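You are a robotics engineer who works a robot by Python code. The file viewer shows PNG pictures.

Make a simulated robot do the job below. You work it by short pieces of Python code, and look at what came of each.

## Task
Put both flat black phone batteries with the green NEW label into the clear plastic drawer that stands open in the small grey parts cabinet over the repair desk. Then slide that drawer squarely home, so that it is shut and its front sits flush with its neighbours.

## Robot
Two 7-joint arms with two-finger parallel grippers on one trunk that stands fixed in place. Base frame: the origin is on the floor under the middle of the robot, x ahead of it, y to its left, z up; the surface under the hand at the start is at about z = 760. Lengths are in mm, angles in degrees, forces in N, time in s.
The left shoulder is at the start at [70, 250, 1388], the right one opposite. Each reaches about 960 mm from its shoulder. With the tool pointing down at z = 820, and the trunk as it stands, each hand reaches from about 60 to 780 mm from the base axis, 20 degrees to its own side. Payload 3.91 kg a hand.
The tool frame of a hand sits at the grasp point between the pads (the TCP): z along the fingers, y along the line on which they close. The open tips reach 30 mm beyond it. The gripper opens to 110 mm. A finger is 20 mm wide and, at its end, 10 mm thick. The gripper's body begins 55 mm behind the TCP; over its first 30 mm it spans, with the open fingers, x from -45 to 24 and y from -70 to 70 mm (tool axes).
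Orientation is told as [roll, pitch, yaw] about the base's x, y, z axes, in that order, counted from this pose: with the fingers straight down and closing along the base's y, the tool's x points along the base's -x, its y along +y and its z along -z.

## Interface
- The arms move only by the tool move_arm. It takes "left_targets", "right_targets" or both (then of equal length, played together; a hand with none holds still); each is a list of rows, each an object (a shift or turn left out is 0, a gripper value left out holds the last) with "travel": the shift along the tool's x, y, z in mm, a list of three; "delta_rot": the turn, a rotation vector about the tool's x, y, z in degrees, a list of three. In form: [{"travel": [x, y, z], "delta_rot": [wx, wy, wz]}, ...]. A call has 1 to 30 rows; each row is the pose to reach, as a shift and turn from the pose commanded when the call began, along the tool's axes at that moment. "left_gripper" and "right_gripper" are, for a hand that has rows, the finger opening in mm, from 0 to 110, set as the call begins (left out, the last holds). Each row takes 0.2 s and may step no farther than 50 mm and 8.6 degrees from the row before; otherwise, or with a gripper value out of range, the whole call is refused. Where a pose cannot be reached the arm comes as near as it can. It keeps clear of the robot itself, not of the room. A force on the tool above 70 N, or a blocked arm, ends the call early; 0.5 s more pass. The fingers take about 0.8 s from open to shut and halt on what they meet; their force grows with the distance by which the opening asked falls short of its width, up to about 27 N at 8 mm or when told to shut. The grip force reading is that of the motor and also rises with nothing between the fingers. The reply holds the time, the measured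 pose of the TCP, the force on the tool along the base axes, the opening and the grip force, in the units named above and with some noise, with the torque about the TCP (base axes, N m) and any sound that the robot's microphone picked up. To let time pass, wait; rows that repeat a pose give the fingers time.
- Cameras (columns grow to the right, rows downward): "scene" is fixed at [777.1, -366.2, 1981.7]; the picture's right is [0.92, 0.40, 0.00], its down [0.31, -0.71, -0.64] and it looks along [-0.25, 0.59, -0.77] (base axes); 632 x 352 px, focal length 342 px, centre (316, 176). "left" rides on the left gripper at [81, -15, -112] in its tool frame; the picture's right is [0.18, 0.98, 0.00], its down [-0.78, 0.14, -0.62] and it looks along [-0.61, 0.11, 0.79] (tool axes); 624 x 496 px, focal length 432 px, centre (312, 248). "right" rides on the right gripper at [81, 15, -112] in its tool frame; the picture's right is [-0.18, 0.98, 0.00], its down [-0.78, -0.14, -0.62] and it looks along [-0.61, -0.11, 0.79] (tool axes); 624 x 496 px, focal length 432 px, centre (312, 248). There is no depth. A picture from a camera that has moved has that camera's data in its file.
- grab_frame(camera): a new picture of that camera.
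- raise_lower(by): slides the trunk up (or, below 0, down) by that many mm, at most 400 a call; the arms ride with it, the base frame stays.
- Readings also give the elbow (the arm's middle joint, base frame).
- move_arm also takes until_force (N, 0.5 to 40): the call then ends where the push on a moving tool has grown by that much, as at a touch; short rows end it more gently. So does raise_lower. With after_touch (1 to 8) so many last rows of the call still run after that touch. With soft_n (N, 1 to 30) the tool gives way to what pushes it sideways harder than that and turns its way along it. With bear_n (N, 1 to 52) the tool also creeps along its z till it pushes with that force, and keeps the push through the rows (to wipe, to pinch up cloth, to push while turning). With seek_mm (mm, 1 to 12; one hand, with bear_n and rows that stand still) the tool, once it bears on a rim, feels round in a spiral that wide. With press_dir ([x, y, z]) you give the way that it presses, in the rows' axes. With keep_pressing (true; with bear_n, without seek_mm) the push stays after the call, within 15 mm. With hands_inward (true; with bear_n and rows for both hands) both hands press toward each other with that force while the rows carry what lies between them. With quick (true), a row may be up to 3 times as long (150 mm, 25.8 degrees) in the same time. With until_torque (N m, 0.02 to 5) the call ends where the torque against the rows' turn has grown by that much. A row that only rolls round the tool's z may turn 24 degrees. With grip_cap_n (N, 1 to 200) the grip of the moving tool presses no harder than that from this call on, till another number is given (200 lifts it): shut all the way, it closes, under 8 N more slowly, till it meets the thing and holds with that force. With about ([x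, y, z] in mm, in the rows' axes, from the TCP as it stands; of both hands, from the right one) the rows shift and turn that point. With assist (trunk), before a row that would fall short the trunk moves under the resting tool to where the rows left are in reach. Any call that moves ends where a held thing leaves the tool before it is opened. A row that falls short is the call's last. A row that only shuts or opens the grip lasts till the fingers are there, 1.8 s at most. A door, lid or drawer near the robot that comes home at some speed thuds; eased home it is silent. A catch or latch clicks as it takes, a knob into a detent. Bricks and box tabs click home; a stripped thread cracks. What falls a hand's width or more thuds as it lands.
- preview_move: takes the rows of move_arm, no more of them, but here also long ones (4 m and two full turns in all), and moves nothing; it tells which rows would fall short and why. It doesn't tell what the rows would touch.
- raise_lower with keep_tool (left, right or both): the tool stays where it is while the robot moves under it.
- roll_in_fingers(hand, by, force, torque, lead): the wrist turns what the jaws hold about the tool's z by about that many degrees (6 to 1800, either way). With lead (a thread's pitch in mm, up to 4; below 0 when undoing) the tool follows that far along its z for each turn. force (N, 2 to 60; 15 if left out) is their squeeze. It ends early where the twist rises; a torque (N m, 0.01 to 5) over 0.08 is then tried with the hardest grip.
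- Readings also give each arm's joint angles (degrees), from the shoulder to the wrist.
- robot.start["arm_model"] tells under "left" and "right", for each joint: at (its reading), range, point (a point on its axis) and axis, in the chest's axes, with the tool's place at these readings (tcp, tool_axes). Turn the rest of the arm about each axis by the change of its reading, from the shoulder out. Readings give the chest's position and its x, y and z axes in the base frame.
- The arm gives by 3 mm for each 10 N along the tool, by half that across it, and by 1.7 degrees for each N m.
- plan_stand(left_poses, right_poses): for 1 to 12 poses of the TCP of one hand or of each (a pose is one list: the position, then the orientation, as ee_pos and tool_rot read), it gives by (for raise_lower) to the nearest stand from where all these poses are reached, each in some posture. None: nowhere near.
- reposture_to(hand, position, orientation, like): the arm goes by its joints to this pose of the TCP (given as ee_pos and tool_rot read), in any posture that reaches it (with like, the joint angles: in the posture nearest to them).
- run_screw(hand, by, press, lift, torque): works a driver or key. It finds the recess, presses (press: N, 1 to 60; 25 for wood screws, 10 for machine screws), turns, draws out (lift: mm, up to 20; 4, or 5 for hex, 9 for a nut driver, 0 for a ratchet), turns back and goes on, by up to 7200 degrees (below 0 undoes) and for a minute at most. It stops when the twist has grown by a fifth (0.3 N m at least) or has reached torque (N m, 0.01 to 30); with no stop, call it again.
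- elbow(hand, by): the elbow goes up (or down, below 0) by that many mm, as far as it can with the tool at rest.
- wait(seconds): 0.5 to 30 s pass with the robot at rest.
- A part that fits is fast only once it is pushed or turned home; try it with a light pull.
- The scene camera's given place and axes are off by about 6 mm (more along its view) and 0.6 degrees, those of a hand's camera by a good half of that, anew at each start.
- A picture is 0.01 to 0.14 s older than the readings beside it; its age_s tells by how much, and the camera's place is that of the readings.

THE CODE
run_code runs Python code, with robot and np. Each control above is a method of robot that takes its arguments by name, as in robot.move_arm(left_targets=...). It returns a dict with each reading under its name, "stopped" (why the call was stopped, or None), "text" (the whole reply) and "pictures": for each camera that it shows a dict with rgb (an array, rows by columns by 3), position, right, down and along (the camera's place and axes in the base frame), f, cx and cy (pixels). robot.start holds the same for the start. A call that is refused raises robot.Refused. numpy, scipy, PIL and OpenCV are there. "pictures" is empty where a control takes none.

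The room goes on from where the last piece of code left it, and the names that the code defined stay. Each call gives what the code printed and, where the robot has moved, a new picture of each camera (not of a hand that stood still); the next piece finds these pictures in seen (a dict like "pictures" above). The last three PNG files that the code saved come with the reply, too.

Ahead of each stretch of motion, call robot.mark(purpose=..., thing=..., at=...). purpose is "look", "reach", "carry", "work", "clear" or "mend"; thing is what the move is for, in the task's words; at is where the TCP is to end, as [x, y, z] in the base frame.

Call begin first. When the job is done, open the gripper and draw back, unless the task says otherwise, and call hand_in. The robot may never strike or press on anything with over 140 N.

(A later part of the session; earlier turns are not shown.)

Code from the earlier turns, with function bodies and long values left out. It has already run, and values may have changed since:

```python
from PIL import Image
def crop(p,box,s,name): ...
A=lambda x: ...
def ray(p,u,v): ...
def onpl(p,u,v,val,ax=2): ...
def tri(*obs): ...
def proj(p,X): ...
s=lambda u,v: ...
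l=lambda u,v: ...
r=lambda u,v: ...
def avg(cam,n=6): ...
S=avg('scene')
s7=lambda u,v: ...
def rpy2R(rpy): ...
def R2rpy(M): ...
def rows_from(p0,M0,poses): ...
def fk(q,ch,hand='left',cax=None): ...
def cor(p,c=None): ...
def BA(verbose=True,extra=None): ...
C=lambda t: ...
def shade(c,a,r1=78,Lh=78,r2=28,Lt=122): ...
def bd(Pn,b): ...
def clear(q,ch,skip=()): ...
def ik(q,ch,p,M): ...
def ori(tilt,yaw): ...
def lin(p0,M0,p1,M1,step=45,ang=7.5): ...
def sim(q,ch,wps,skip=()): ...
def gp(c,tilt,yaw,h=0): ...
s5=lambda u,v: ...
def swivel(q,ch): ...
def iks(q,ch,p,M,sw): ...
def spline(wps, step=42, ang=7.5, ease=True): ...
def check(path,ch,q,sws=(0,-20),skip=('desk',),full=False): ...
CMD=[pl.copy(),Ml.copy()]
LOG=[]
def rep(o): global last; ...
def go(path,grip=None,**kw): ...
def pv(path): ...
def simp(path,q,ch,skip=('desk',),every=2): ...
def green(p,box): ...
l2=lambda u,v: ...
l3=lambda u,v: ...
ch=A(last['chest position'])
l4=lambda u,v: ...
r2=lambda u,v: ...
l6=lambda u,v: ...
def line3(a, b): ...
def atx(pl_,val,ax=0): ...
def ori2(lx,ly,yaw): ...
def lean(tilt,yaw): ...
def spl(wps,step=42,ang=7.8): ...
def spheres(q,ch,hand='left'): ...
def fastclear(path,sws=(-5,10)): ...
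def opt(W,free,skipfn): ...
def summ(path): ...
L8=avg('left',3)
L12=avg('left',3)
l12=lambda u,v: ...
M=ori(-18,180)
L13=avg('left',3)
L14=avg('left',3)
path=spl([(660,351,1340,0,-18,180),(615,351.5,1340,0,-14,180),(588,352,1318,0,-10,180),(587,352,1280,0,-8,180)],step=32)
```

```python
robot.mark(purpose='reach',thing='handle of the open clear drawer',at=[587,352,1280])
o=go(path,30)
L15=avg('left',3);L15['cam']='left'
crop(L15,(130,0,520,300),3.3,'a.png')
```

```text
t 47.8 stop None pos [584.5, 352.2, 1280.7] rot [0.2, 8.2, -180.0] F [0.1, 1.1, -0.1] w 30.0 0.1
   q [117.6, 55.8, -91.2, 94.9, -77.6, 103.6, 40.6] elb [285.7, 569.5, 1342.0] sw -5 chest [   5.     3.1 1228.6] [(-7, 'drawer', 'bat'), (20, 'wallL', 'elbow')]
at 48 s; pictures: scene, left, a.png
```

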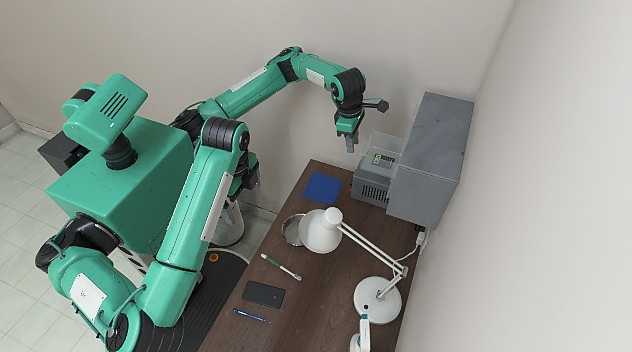

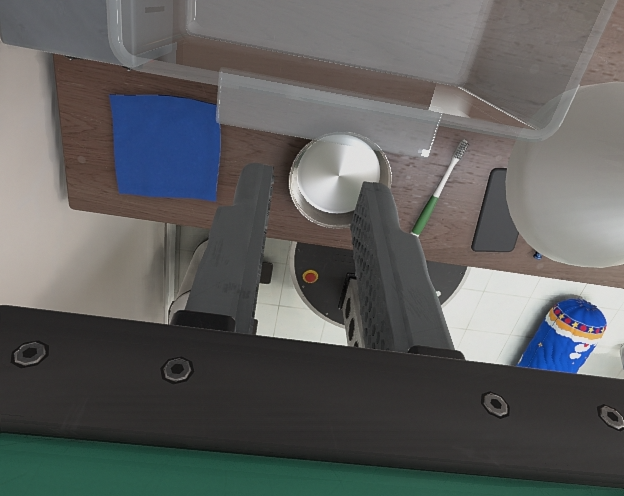

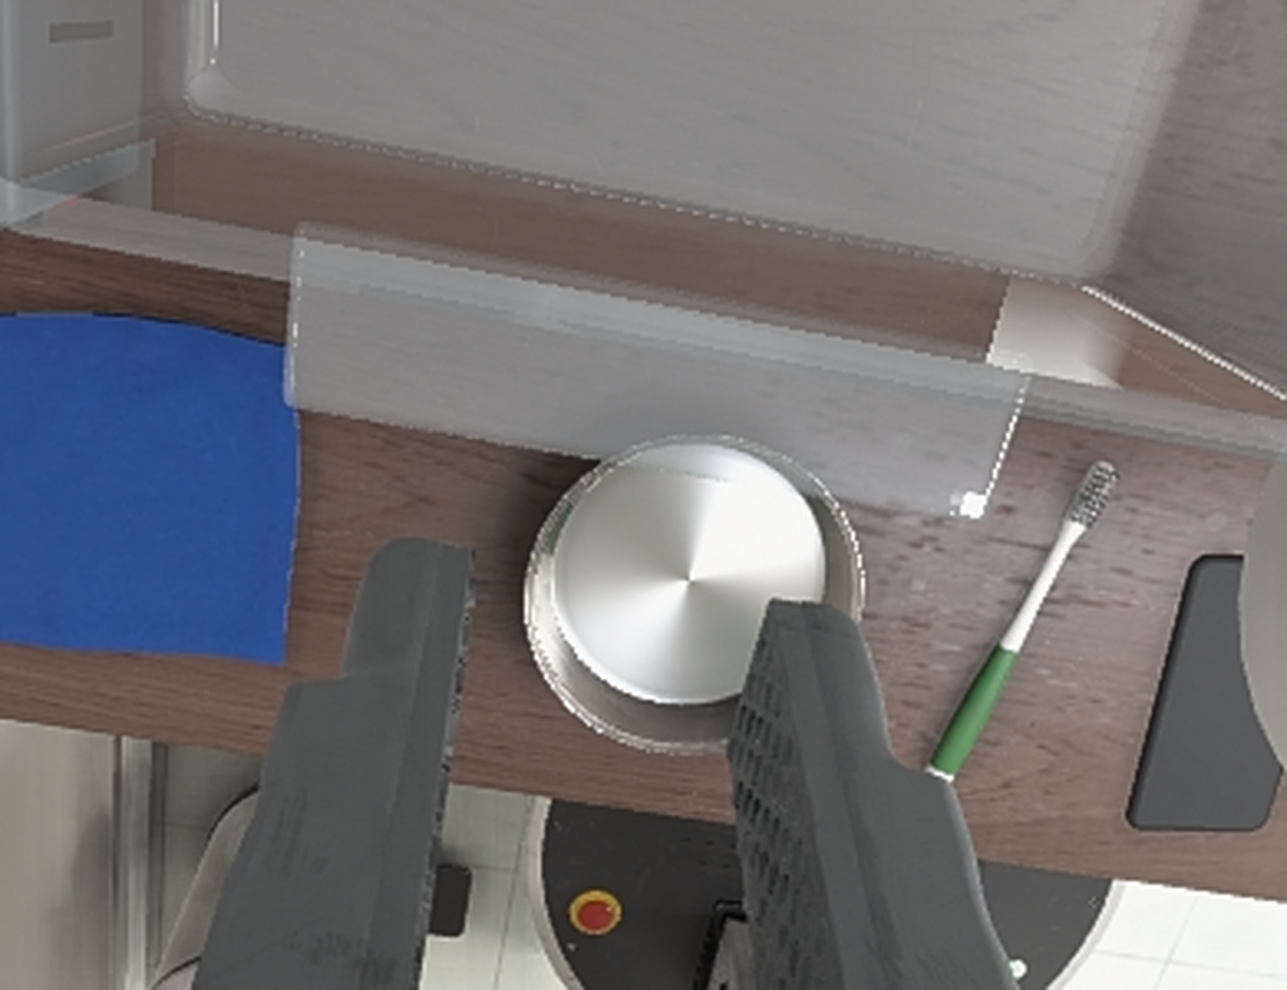

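```python
l15=lambda u,v:(L15,130+u/3.3,v/3.3)
t1,t2=onpl(*C(l15(285,403)),1260.5),onpl(*C(l15(980,520)),1260.5);print(t1,t2,[onpl(cor(L15),*q,1290).round(1) for q in[(107,20),(598,40),(200,81),(500,137)]])
M=ori(-8,180)
robot.mark(purpose='work',thing='clear drawer: slide it home',at=[710,352,1280])
o=go([([x,351.8,1280],M) for x in(598,606,620,640,660,680,695,704)],until_force=9)
L16=avg('left',3);L16['cam']='left'
crop(L16,(0,0,624,260),2.4,'a.png')
```

```text
[ 616.048385    387.44263697 1260.5       ] [ 616.10296702  322.16406128 1260.5       ] [array([ 641. ,  406.4, 1290. ]), array([ 655.2,  304.4, 1290. ]), array([ 632.4,  387.4, 1290. ]), array([ 631.9,  317.1, 1290. ])]
t 52.8 stop None pos [702.4, 350.8, 1281.1] rot [0.2, 8.0, 180.1] F [-0.7, 0.2, 0.8] w 30.0 0.0
   q [113.1, 42.2, -91.8, 69.6, -82.3, 101.5, 28.0] elb [355.5, 506.1, 1348.1] sw -2 chest [5.5000e+00 1.0000e+00 1.2268e+03] [(-44, 'drawer', 'bat'), (-1, 'cab', 'bat')]
at 53 s; pictures: scene, left, a.png
```

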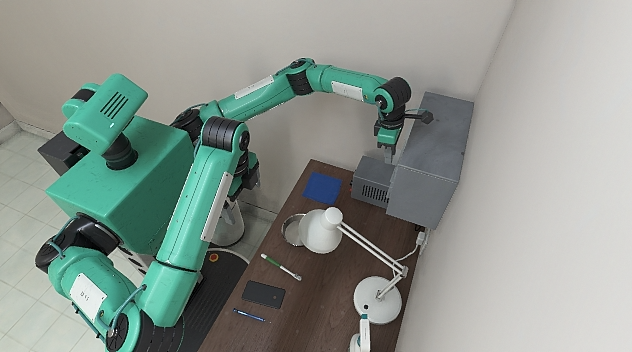

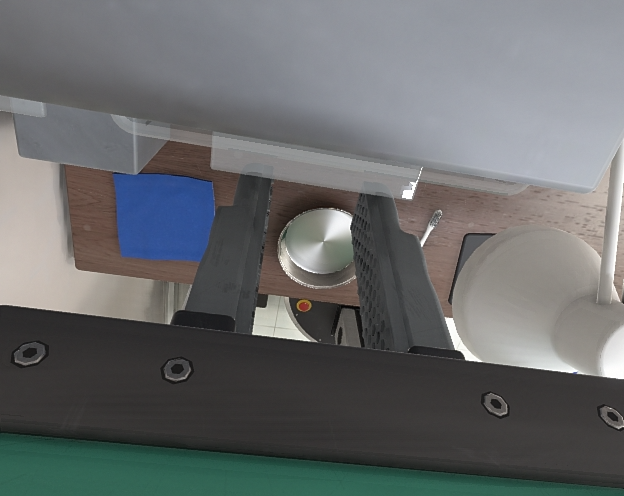

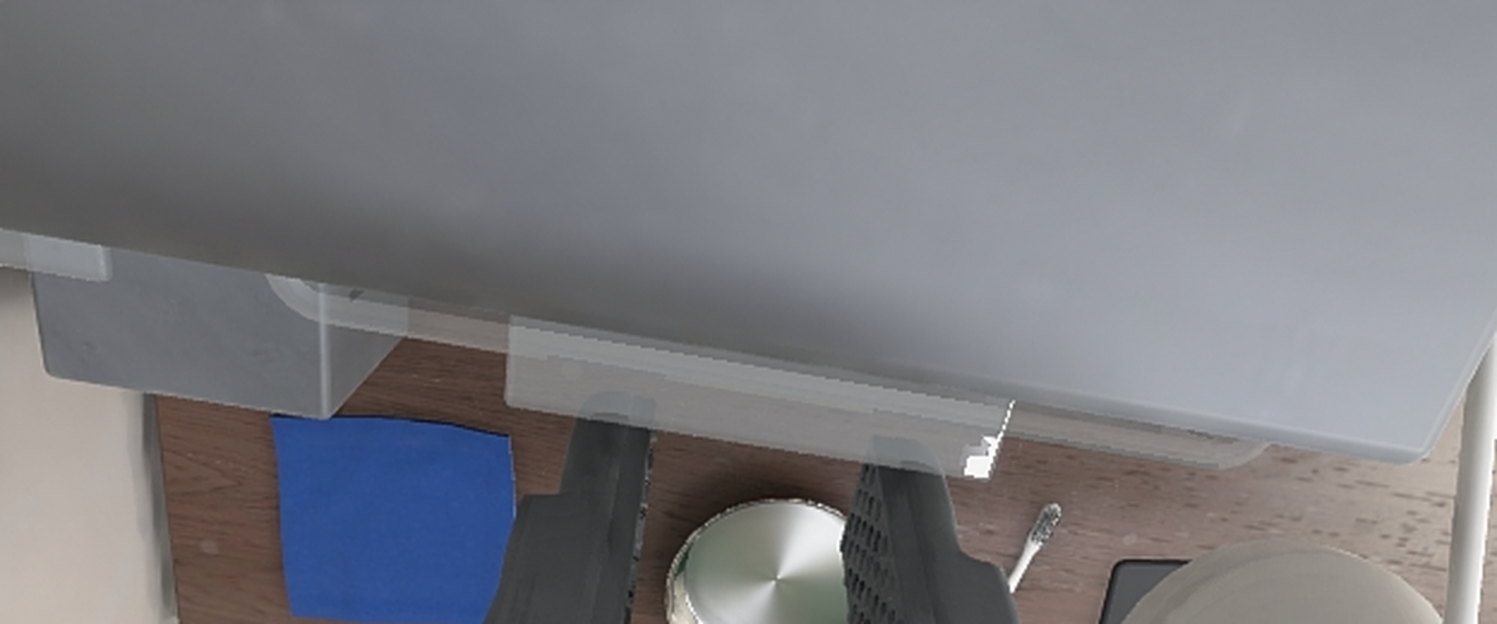

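```python
l16=lambda u,v:(L16,u/2.4,v/2.4)
print('own',[onpl(*C(l16(*q)),1260.5).round(1) for q in[(506,406),(987,480)]],'nb',[onpl(*C(l16(*q)),1260.5).round(1) for q in[(2,265),(107,281)]],'cab',[onpl(*C(l16(*q)),1297).round(1) for q in[(200,262),(1410,463)]])
```

```text
own [array([ 715.8,  387.8, 1260.5]), array([ 715.9,  322.1, 1260.5])] nb [array([ 723.8,  448.5, 1260.5]), array([ 723.9,  436.4, 1260.5])] cab [array([ 738.9,  409.3, 1297. ]), array([ 738.8,  293.5, 1297. ])]
at 53 s; pictures: none, as the robot has not moved
```

```python
o=go([([x,352,1280],M) for x in(707,709.5,711,712,713,713.7)],until_force=3.5)
L17=avg('left',3);L17['cam']='left'
crop(L17,(0,0,624,260),2.4,'a.png');print(o['text'])
```

```text
time: 54.6
left_ee_pos: [711.0, 351.7, 1280.5]
left_tool_rot: [0.2, 8.1, 180.1]
left_contact_force: [-0.4, 0.0, 0.3]
left_moment: [0.01, 0.04, 0.01]
left_grip_width: 30.0
left_gripper_force: 0.1
left_joint angles: [112.9, 41.1, -91.8, 67.6, -82.6, 101.3, 27.0]
left_elbow: [359.0, 498.4, 1349.4]
right_ee_pos: [423.5, 8.6, 1345.7]
right_tool_rot: [-0.1, 0.1, 0.1]
right_contact_force: [-0.4, 0.3, 0.2]
right_moment: [-0.05, 0.01, 0.01]
right_grip_width: 110.0
right_gripper_force: 0.1
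right_joint angles: [111.2, 13.8, -65.1, 98.8, -62.8, 114.3, -84.4]
right_elbow: [433.5, -326.6, 1375.8]
left joints allow a turn about the tool's z of: [190.0, -140.0]
trunk travel left (down, up): [-662.0, 278.0]
chest position: [5.3, 1.1, 1226.8]
chest axes: [[1.0, -0.0001, -0.0042], [0.0001, 1.0, -0.0011], [0.0042, 0.0011, 1.0]]
heard: click
stopped in row 6 (left hand): the force on the tool changed by as much as was asked; the commanded pose now lies on the row's line, as far along as the tool got
t 54.6 stop stopped in row 6 (left hand): the force on the tool changed by as much as was asked; the commanded pose now lies on the row's line, as far along as the tool got pos [711.0, 351.7, 1280.5] rot [0.2, 8.1, 180.1] F [-0.4, 0.0, 0.3] w 30.0 0.1
   q [112.9, 41.1, -91.8, 67.6, -82.6, 101.3, 27.0] elb [359.0, 498.4, 1349.4] sw -2 chest [5.3000e+00 1.1000e+00 1.2268e+03] [(-44, 'drawer', 'bat'), (-9, 'cab', 'bat')]
time: 54.6
left_ee_pos: [711.0, 351.7, 1280.5]
left_tool_rot: [0.2, 8.1, 180.1]
left_contact_force: [-0.4, 0.0, 0.3]
left_moment: [0.01, 0.04, 0.01]
left_grip_width: 30.0
left_gripper_force: 0.1
left_joint angles: [112.9, 41.1, -91.8, 67.6, -82.6, 101.3, 27.0]
left_elbow: [359.0, 498.4, 1349.4]
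right_ee_pos: [423.5, 8.6, 1345.7]
right_tool_rot: [-0.1, 0.1, 0.1]
right_contact_force: [-0.4, 0.3, 0.2]
right_moment: [-0.05, 0.01, 0.01]
right_grip_width: 110.0
right_gripper_force: 0.1
right_joint angles: [111.2, 13.8, -65.1, 98.8, -62.8, 114.3, -84.4]
right_elbow: [433.5, -326.6, 1375.8]
left joints allow a turn about the tool's z of: [190.0, -140.0]
trunk travel left (down, up): [-662.0, 278.0]
chest position: [5.3, 1.1, 1226.8]
chest axes: [[1.0, -0.0001, -0.0042], [0.0001, 1.0, -0.0011], [0.0042, 0.0011, 1.0]]
heard: click
stopped in row 6 (left hand): the force on the tool changed by as much as was asked; the commanded pose now lies on the row's line, as far along as the tool got
at 55 s; pictures: scene, left, a.png
```

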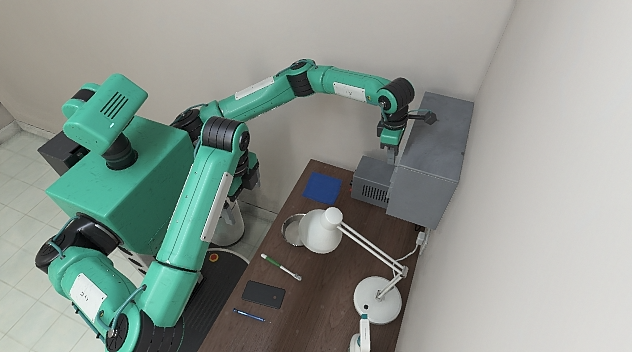

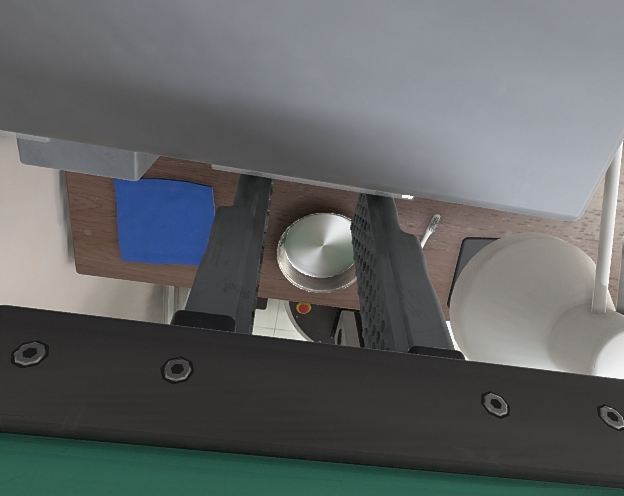

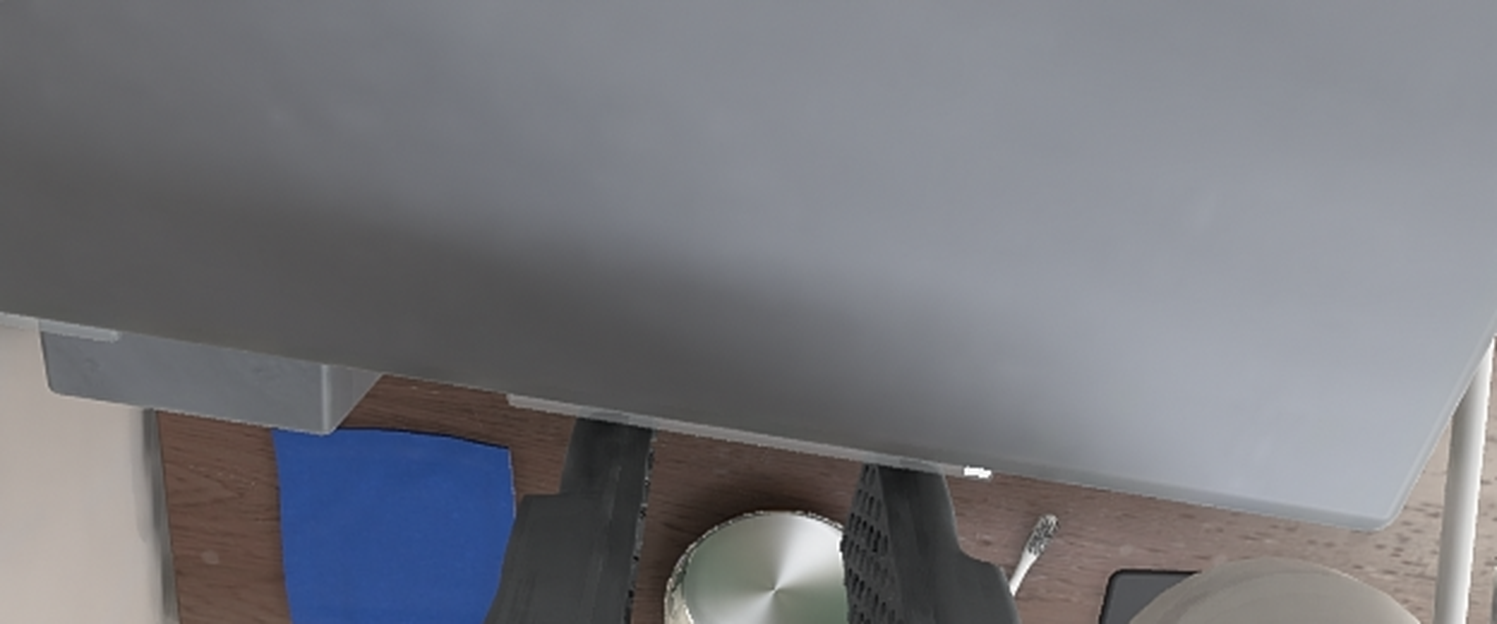

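```python
l17=lambda u,v:(L17,u/2.4,v/2.4)
print('own',[onpl(*C(l17(*q)),1260.5).round(1) for q in[(507,406),(988,479)]],'nb',[onpl(*C(l17(*q)),1260.5).round(1) for q in[(2,325),(118,343)]])
path=spl([(711,351.7,1280.5,0,-8,180),(675,348,1292,0,-15,180),(635,335,1365,0,-32,180)],step=30,ang=6)
check(path,ch,last['left_joint angles'],(0,),skip=('desk','drawer'))
if pv(path):
    robot.mark(purpose='clear',thing='shut drawer',at=[635,335,1365])
    o=go(path,110)
    L18=avg('left',4);L18['cam']='left';S9=avg('scene',4)
    crop(L18,(0,0,624,200),2.4,'a.png')
    im=Image.new('RGB',(1500,800))
    for i,p in enumerate((S,S9)):im.paste(Image.fromarray(p['rgb']).crop((225,85,475,352)).resize((750,800),Image.LANCZOS),(750*i,0))
    im.save('b.png')
```

```text
own [array([ 723.2,  387.9, 1260.5]), array([ 723.6,  321.7, 1260.5])] nb [array([ 723.5,  450.6, 1260.5]), array([ 723.5,  436.8, 1260.5])]
sw 0 n 6 err 0 [('cab', (-1, 'bat', 0)), ('wallL', (34, 'elbow', 4)), ('knobs', (35, 'bat', 0))]
6 every row is in reach
t 56.1 stop None pos [633.1, 335.0, 1364.5] rot [-0.3, 31.8, 179.7] F [-0.8, 0.3, 0.5] w 109.9 0.0
   q [120.3, 53.4, -85.6, 94.2, -91.0, 93.1, 40.5] elb [288.5, 557.4, 1358.1] sw -8 chest [   5.2    1.7 1227.1] [(32, 'wallL', 'elbow'), (33, 'drawer', 'bat')]
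at 56 s; pictures: scene, left, a.png, b.png
```

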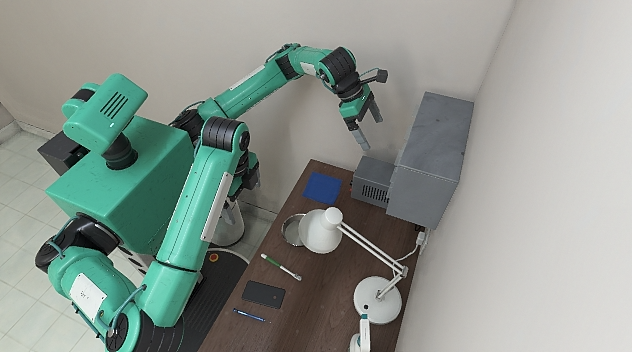

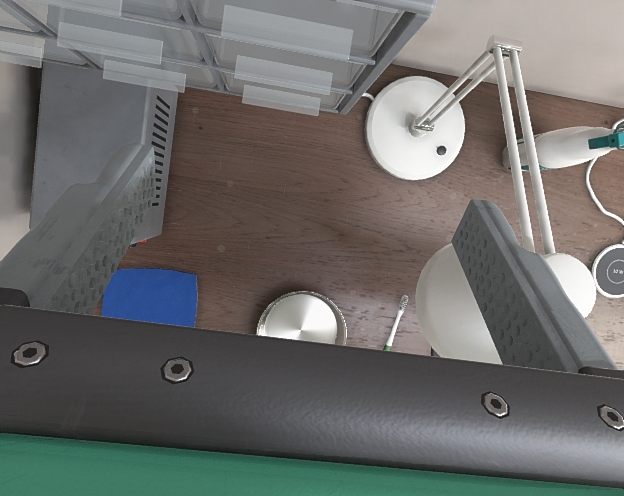

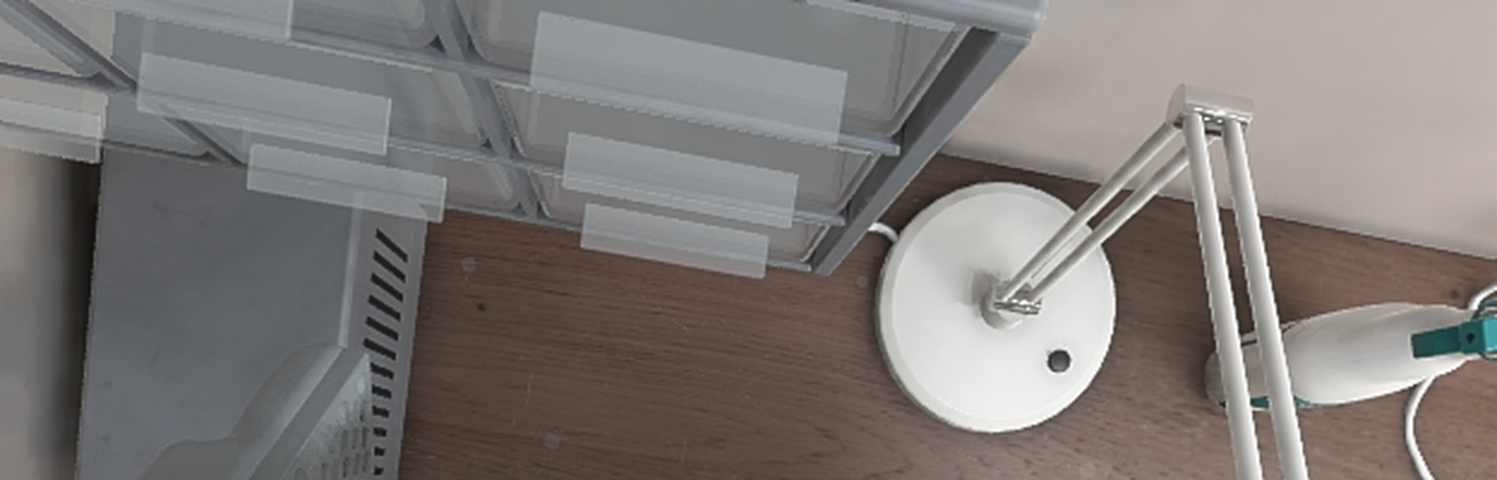

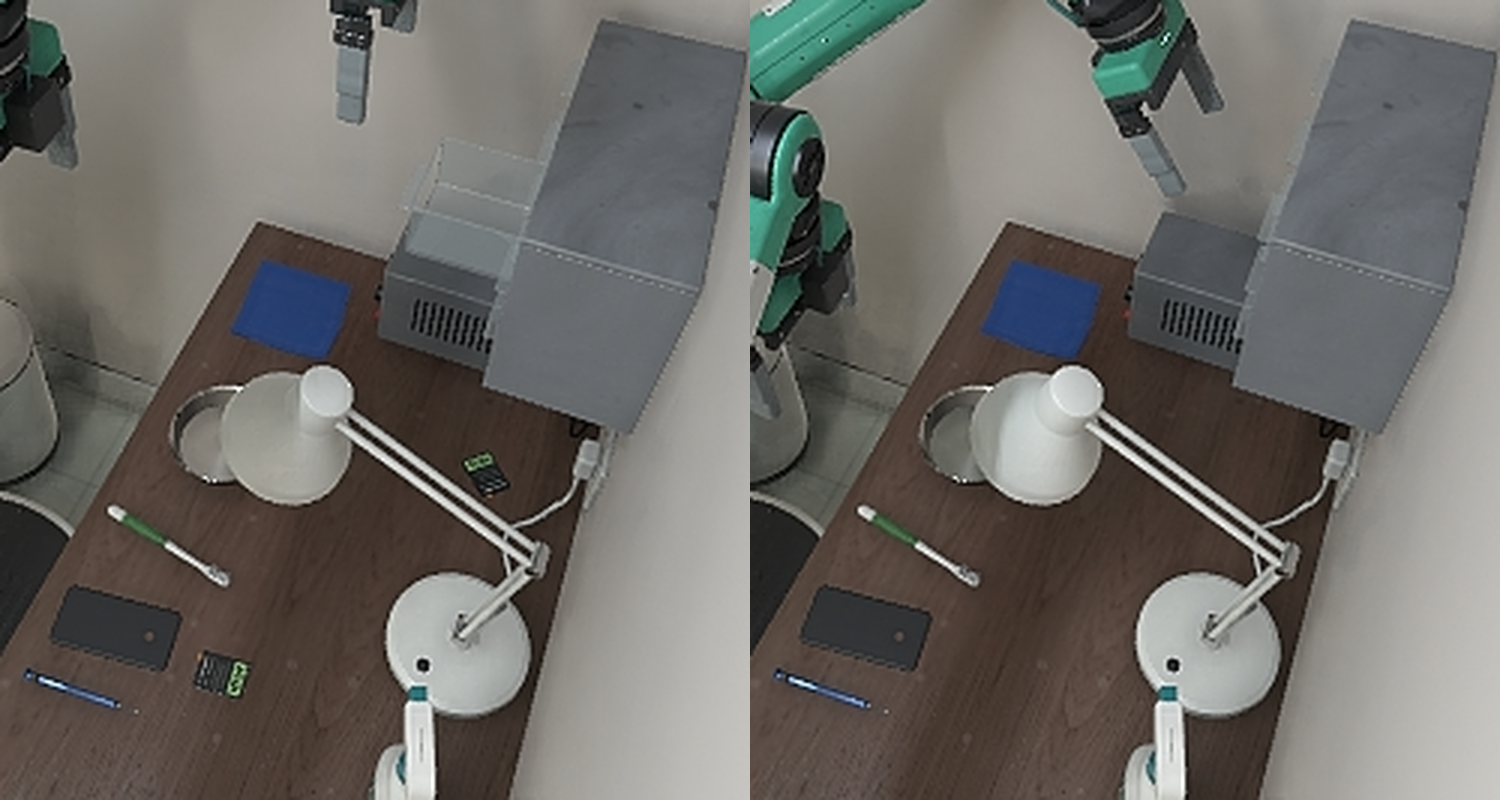

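```python
l18=lambda u,v:(L18,u/2.4,v/2.4)
print('own',[onpl(*C(l18(*q)),1260.5).round(1) for q in[(529,85),(839,146)]],'nb',onpl(*C(l18(292,40)),1260.5).round(1))
print([(o['time'],o.get('heard')) for o in LOG if o.get('heard')])
```

```text
own [array([ 725.2,  388.6, 1260.5]), array([ 724.6,  321.6, 1260.5])] nb [ 725.3  436.9 1260.5]
[(54.6, 'click')]
at 56 s; pictures: none, as the robot has not moved
```

Request:
hand_in()

```text
Handed in.
```

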